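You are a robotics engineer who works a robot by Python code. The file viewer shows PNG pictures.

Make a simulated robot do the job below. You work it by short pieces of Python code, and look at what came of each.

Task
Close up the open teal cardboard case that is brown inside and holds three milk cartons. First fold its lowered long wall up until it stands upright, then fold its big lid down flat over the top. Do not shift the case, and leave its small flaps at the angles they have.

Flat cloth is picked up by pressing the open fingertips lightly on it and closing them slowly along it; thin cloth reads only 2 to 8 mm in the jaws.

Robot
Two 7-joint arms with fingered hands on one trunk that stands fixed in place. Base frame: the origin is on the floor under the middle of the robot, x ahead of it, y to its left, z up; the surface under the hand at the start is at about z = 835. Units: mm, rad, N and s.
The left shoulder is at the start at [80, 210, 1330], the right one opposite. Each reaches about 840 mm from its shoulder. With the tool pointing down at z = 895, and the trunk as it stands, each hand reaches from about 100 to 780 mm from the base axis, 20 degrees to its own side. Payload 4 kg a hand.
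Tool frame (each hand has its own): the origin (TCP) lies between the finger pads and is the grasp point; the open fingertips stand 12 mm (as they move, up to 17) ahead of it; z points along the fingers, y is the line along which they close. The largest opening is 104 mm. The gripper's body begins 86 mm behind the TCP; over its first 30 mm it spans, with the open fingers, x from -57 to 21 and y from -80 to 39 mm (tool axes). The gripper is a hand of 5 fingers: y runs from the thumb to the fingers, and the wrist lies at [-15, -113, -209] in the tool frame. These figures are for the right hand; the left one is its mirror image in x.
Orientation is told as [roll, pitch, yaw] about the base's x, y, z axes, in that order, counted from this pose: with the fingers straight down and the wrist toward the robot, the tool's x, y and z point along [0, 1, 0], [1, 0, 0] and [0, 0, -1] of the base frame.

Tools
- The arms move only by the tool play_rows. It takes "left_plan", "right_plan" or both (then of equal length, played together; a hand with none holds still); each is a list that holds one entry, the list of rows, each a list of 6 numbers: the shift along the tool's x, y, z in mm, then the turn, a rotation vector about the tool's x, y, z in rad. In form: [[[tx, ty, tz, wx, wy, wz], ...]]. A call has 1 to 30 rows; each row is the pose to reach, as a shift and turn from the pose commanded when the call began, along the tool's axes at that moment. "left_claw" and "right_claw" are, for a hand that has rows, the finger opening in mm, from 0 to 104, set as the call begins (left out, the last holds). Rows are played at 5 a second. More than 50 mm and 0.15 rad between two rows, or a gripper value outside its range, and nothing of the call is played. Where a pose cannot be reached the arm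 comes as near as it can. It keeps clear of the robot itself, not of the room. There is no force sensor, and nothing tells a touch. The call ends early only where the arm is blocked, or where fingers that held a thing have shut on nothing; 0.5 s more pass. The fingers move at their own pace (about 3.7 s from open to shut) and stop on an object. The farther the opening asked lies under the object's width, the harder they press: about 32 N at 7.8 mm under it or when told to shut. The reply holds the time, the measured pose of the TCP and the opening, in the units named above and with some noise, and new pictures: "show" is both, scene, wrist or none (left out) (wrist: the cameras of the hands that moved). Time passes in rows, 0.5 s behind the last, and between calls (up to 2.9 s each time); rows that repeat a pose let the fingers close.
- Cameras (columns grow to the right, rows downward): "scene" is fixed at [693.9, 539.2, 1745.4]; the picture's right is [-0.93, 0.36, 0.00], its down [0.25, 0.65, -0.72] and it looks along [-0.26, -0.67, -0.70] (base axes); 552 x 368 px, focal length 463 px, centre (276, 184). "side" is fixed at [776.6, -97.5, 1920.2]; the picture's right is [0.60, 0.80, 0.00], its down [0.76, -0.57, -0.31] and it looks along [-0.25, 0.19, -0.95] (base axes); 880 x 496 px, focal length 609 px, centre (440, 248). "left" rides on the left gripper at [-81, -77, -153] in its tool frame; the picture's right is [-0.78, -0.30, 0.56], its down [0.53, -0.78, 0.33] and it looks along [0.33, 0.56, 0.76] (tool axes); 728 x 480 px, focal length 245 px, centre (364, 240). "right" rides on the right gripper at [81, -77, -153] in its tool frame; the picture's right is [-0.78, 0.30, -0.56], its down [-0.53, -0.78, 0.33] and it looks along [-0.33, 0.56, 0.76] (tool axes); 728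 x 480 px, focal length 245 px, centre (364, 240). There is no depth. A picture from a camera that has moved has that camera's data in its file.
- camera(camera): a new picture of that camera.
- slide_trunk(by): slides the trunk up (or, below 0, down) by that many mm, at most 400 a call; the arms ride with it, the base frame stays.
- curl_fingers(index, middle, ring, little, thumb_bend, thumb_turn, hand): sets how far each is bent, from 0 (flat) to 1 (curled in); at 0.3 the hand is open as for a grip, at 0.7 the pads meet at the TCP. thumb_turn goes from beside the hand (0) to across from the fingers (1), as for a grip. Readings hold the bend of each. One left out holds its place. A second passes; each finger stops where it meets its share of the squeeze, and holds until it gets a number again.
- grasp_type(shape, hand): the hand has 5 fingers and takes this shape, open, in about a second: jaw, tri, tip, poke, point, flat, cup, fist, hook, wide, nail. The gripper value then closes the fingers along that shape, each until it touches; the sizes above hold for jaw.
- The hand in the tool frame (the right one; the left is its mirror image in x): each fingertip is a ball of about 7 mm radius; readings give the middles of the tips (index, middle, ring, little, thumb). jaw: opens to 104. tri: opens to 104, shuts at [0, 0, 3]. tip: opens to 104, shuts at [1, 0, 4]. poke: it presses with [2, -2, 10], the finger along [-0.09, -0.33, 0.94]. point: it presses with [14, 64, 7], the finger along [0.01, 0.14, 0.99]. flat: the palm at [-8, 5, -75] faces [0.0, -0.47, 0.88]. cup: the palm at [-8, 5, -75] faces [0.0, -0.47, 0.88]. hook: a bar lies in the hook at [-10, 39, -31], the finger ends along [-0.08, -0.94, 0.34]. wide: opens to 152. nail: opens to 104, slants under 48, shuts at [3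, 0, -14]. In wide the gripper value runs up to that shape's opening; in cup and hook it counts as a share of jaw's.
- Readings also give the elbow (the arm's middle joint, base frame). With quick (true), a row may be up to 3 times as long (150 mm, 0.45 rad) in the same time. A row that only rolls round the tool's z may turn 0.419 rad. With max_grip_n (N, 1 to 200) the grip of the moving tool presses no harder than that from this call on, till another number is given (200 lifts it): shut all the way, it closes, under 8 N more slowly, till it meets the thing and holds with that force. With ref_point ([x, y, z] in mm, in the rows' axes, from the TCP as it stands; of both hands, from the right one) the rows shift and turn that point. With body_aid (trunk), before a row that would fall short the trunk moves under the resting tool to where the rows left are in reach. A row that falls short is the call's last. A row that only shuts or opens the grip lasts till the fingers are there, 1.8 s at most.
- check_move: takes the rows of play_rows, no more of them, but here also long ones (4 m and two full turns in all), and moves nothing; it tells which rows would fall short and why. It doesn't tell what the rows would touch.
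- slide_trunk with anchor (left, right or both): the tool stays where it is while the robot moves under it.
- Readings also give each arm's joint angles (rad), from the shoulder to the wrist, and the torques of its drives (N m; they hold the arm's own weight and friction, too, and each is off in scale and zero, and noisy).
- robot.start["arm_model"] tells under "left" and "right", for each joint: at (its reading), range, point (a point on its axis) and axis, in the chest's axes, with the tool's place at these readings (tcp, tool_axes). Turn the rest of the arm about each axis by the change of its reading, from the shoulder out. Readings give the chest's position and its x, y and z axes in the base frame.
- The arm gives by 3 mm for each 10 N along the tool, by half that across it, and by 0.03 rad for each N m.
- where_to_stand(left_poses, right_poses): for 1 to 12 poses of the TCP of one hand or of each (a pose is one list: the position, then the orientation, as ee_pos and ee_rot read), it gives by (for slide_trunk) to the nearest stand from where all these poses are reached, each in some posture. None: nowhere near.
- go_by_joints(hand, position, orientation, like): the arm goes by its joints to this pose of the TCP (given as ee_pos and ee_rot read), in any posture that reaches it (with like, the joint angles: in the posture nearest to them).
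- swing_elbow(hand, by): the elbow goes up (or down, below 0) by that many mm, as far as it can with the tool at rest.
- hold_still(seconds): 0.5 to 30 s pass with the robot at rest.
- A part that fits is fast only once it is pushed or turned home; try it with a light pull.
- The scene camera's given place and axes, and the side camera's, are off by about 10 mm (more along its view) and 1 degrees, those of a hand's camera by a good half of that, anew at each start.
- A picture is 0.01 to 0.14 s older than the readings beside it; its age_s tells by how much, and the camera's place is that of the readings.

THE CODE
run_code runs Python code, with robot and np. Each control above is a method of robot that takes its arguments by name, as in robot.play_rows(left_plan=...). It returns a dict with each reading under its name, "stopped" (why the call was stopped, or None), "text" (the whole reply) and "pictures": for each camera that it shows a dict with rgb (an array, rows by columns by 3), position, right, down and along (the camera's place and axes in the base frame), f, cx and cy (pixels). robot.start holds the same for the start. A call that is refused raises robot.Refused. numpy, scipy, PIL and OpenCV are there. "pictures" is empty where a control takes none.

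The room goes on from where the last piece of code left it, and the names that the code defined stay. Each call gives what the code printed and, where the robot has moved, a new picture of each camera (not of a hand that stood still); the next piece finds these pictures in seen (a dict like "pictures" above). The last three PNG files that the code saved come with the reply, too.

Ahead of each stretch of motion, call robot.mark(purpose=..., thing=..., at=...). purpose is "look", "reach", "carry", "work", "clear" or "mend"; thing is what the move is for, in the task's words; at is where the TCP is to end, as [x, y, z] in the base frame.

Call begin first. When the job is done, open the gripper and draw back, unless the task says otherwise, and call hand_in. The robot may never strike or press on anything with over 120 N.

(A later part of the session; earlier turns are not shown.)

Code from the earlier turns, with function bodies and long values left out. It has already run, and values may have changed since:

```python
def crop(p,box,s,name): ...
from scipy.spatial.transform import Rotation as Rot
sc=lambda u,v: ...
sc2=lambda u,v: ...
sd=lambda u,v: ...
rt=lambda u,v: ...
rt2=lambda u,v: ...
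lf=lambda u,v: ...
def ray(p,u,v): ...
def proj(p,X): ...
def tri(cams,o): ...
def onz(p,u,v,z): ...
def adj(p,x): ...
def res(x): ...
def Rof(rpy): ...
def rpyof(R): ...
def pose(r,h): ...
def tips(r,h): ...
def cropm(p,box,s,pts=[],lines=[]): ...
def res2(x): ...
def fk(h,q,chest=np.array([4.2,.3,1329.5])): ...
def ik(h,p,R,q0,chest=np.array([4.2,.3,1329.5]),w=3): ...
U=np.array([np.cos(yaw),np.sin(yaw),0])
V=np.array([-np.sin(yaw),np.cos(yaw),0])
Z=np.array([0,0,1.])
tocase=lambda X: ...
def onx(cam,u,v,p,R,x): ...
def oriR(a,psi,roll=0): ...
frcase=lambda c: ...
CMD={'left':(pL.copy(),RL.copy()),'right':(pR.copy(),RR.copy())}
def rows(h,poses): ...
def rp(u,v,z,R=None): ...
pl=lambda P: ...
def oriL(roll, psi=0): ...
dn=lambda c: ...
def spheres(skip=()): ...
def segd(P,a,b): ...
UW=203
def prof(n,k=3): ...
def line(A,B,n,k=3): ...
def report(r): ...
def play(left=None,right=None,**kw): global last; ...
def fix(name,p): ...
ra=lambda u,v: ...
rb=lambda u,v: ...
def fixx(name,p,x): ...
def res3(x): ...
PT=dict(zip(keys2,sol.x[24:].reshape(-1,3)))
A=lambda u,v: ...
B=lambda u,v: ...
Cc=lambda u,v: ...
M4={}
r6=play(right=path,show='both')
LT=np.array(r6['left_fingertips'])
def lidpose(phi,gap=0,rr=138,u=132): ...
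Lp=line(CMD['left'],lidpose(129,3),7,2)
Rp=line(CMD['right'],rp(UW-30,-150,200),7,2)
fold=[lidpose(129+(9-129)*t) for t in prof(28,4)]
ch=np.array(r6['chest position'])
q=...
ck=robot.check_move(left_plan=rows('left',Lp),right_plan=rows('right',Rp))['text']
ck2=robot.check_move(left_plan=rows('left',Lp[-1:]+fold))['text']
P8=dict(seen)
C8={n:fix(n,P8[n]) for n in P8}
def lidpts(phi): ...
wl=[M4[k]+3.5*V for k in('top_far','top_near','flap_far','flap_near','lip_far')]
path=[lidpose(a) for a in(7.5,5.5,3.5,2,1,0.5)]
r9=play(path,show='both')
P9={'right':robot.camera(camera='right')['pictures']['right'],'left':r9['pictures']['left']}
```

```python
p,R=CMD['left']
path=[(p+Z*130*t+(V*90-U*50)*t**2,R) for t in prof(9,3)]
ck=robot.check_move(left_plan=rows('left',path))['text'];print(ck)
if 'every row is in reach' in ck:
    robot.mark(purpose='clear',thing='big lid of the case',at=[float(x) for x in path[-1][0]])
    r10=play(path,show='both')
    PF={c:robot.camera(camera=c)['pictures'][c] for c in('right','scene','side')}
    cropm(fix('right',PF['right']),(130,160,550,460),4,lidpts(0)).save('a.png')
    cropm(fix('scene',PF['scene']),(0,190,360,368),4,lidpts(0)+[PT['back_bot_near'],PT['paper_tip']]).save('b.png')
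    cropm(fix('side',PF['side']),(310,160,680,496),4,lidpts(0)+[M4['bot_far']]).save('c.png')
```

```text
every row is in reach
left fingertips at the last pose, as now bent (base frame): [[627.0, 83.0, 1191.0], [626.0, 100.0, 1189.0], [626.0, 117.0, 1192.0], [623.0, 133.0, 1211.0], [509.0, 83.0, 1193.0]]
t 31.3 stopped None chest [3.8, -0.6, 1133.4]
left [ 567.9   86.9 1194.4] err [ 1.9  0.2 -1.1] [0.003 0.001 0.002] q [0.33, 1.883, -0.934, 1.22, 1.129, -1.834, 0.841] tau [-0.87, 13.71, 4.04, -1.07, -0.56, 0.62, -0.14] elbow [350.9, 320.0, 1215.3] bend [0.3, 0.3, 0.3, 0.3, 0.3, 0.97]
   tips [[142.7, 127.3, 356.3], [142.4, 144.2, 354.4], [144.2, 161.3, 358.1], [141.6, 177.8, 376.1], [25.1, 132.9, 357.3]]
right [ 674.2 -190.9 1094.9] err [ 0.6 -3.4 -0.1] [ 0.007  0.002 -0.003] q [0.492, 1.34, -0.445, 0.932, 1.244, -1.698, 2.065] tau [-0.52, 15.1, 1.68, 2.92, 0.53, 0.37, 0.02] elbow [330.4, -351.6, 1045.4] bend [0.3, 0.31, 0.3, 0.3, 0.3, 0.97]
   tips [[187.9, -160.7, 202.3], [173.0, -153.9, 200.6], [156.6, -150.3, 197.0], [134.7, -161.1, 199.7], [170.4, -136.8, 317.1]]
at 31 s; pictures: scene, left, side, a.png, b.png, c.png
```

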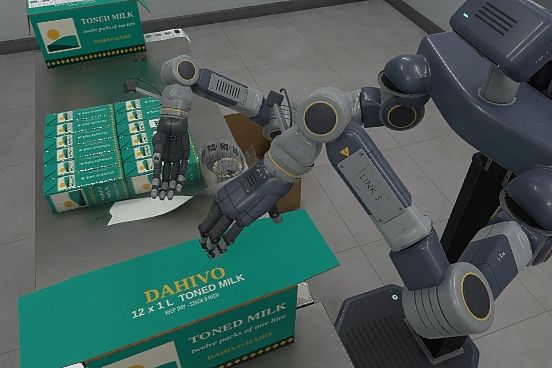

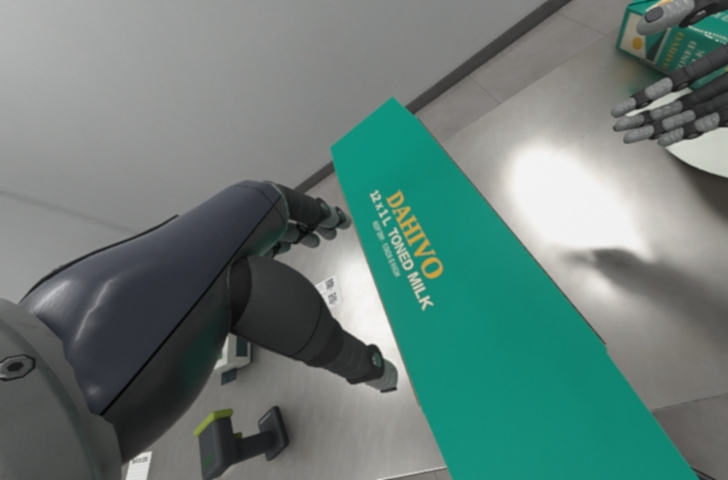

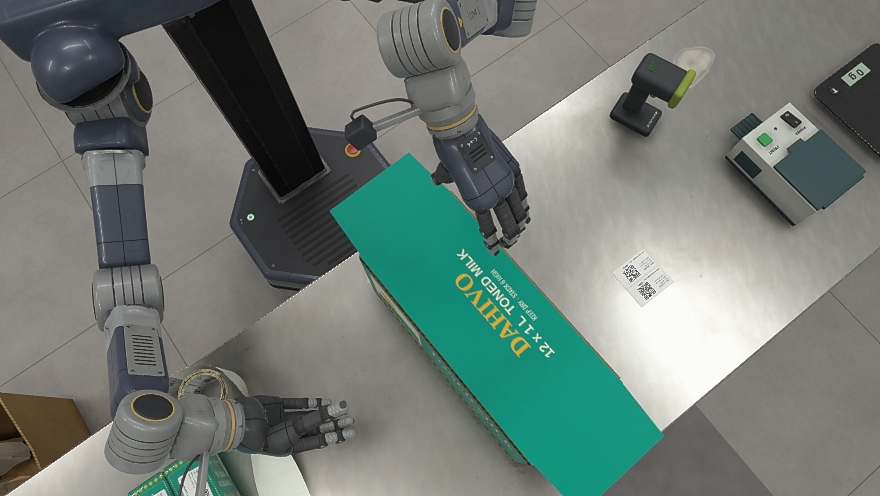

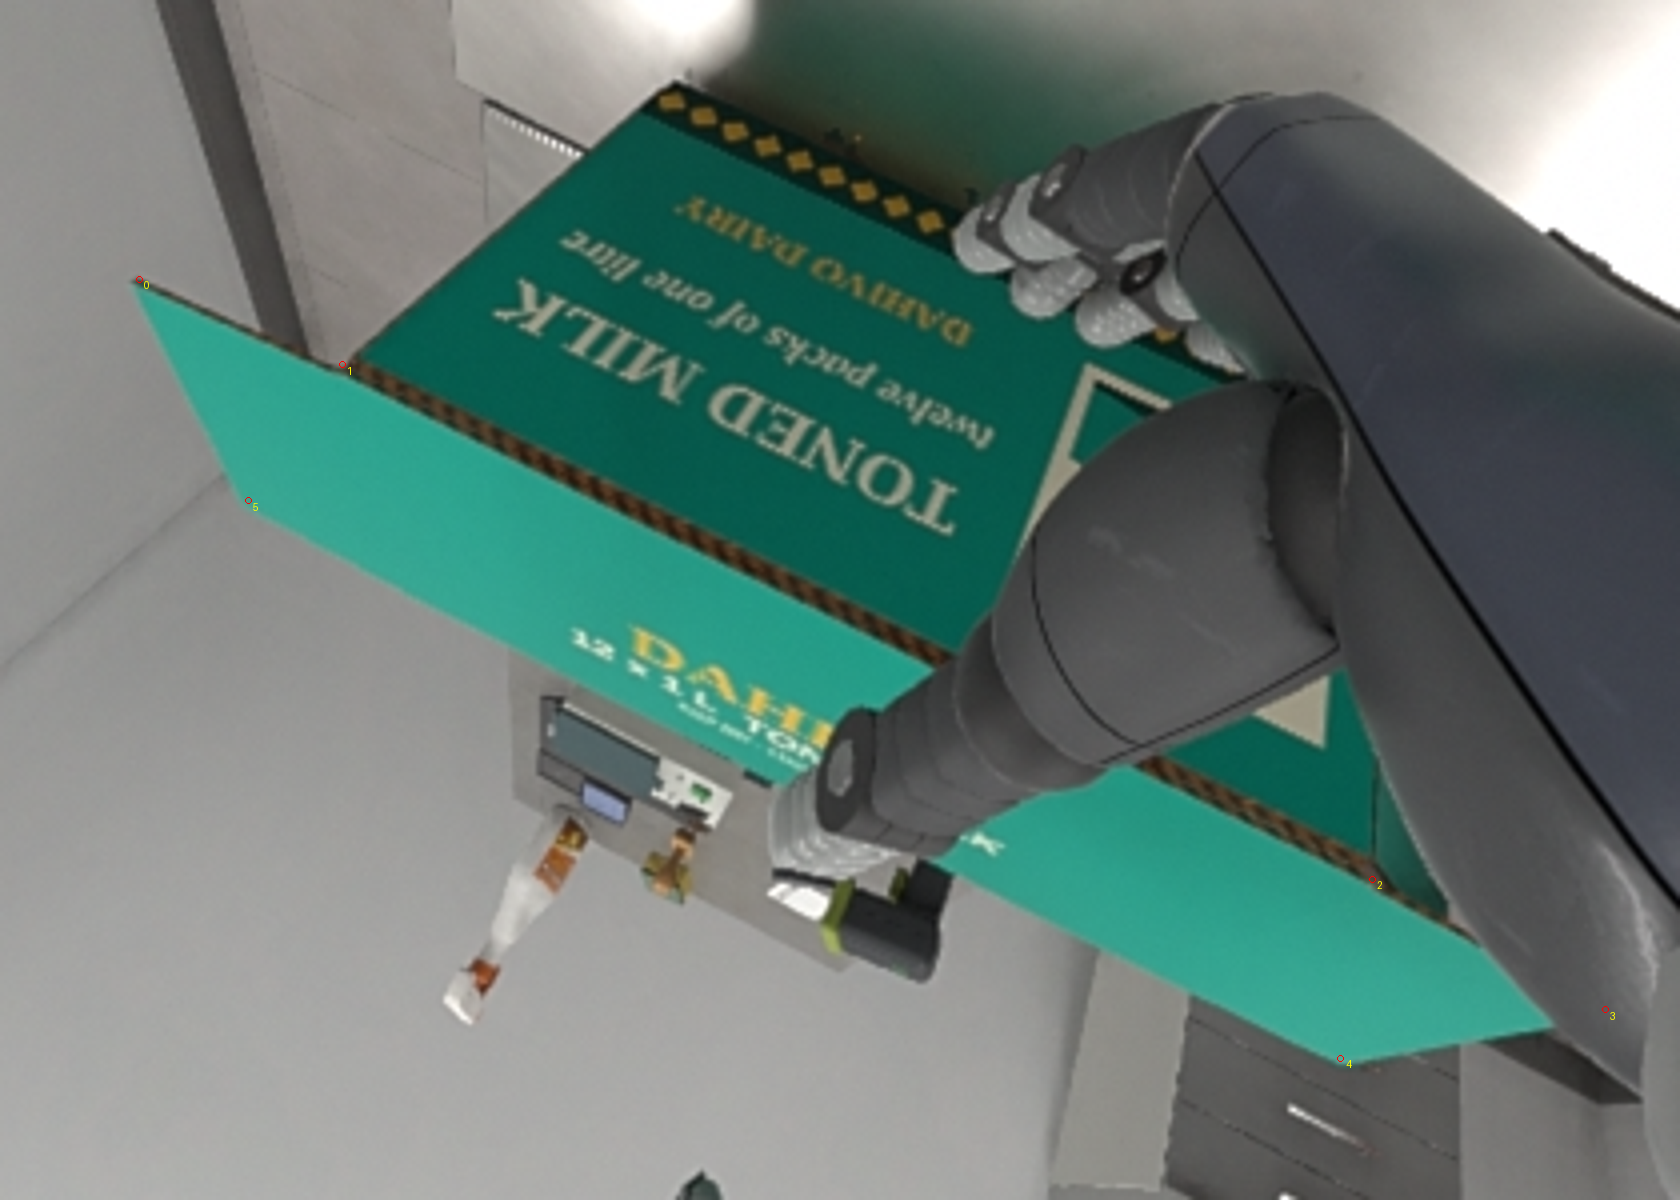

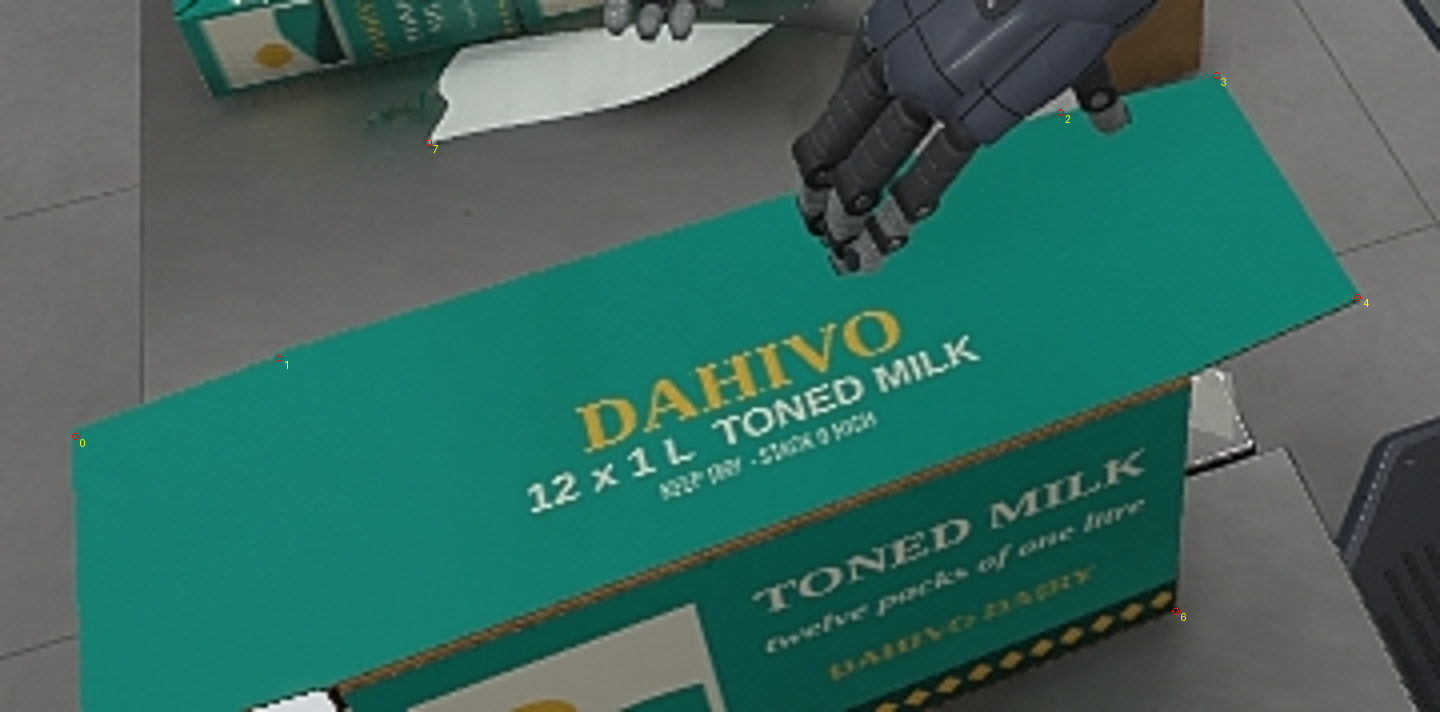

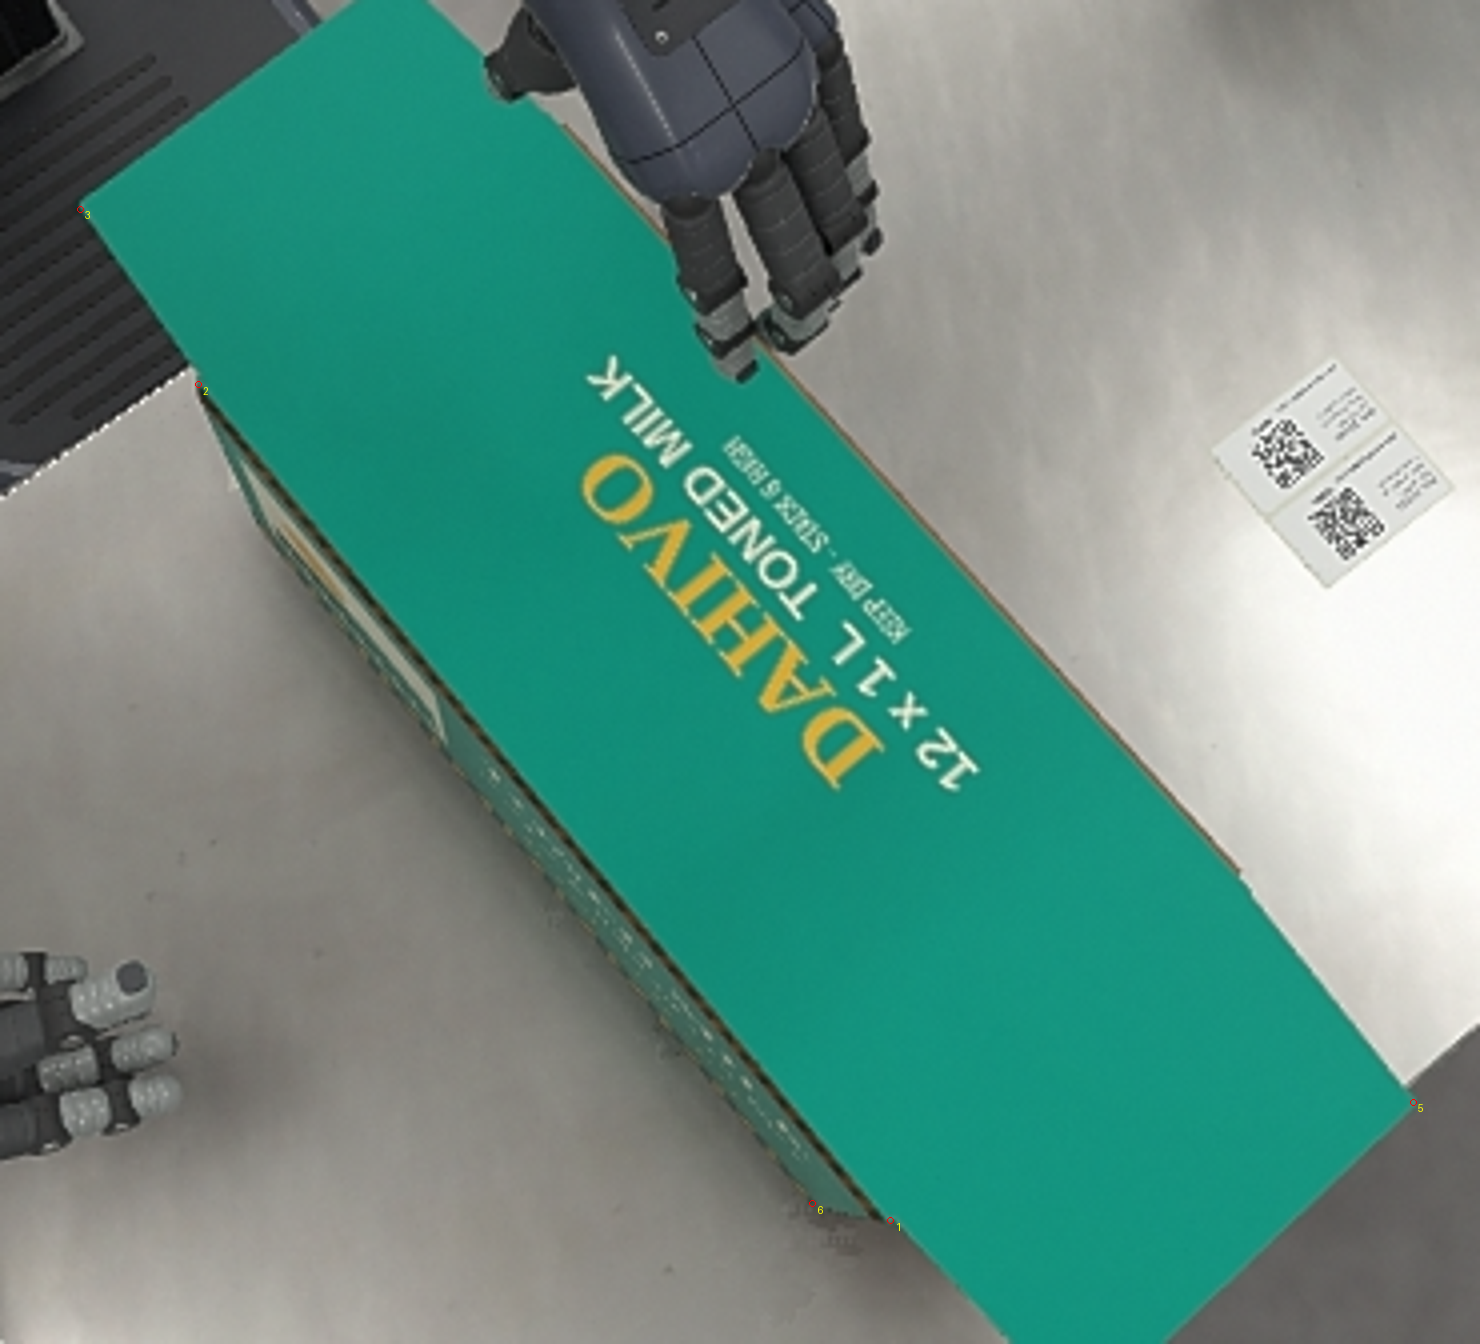

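Request:
hand_in()

```text
Handed in.
```

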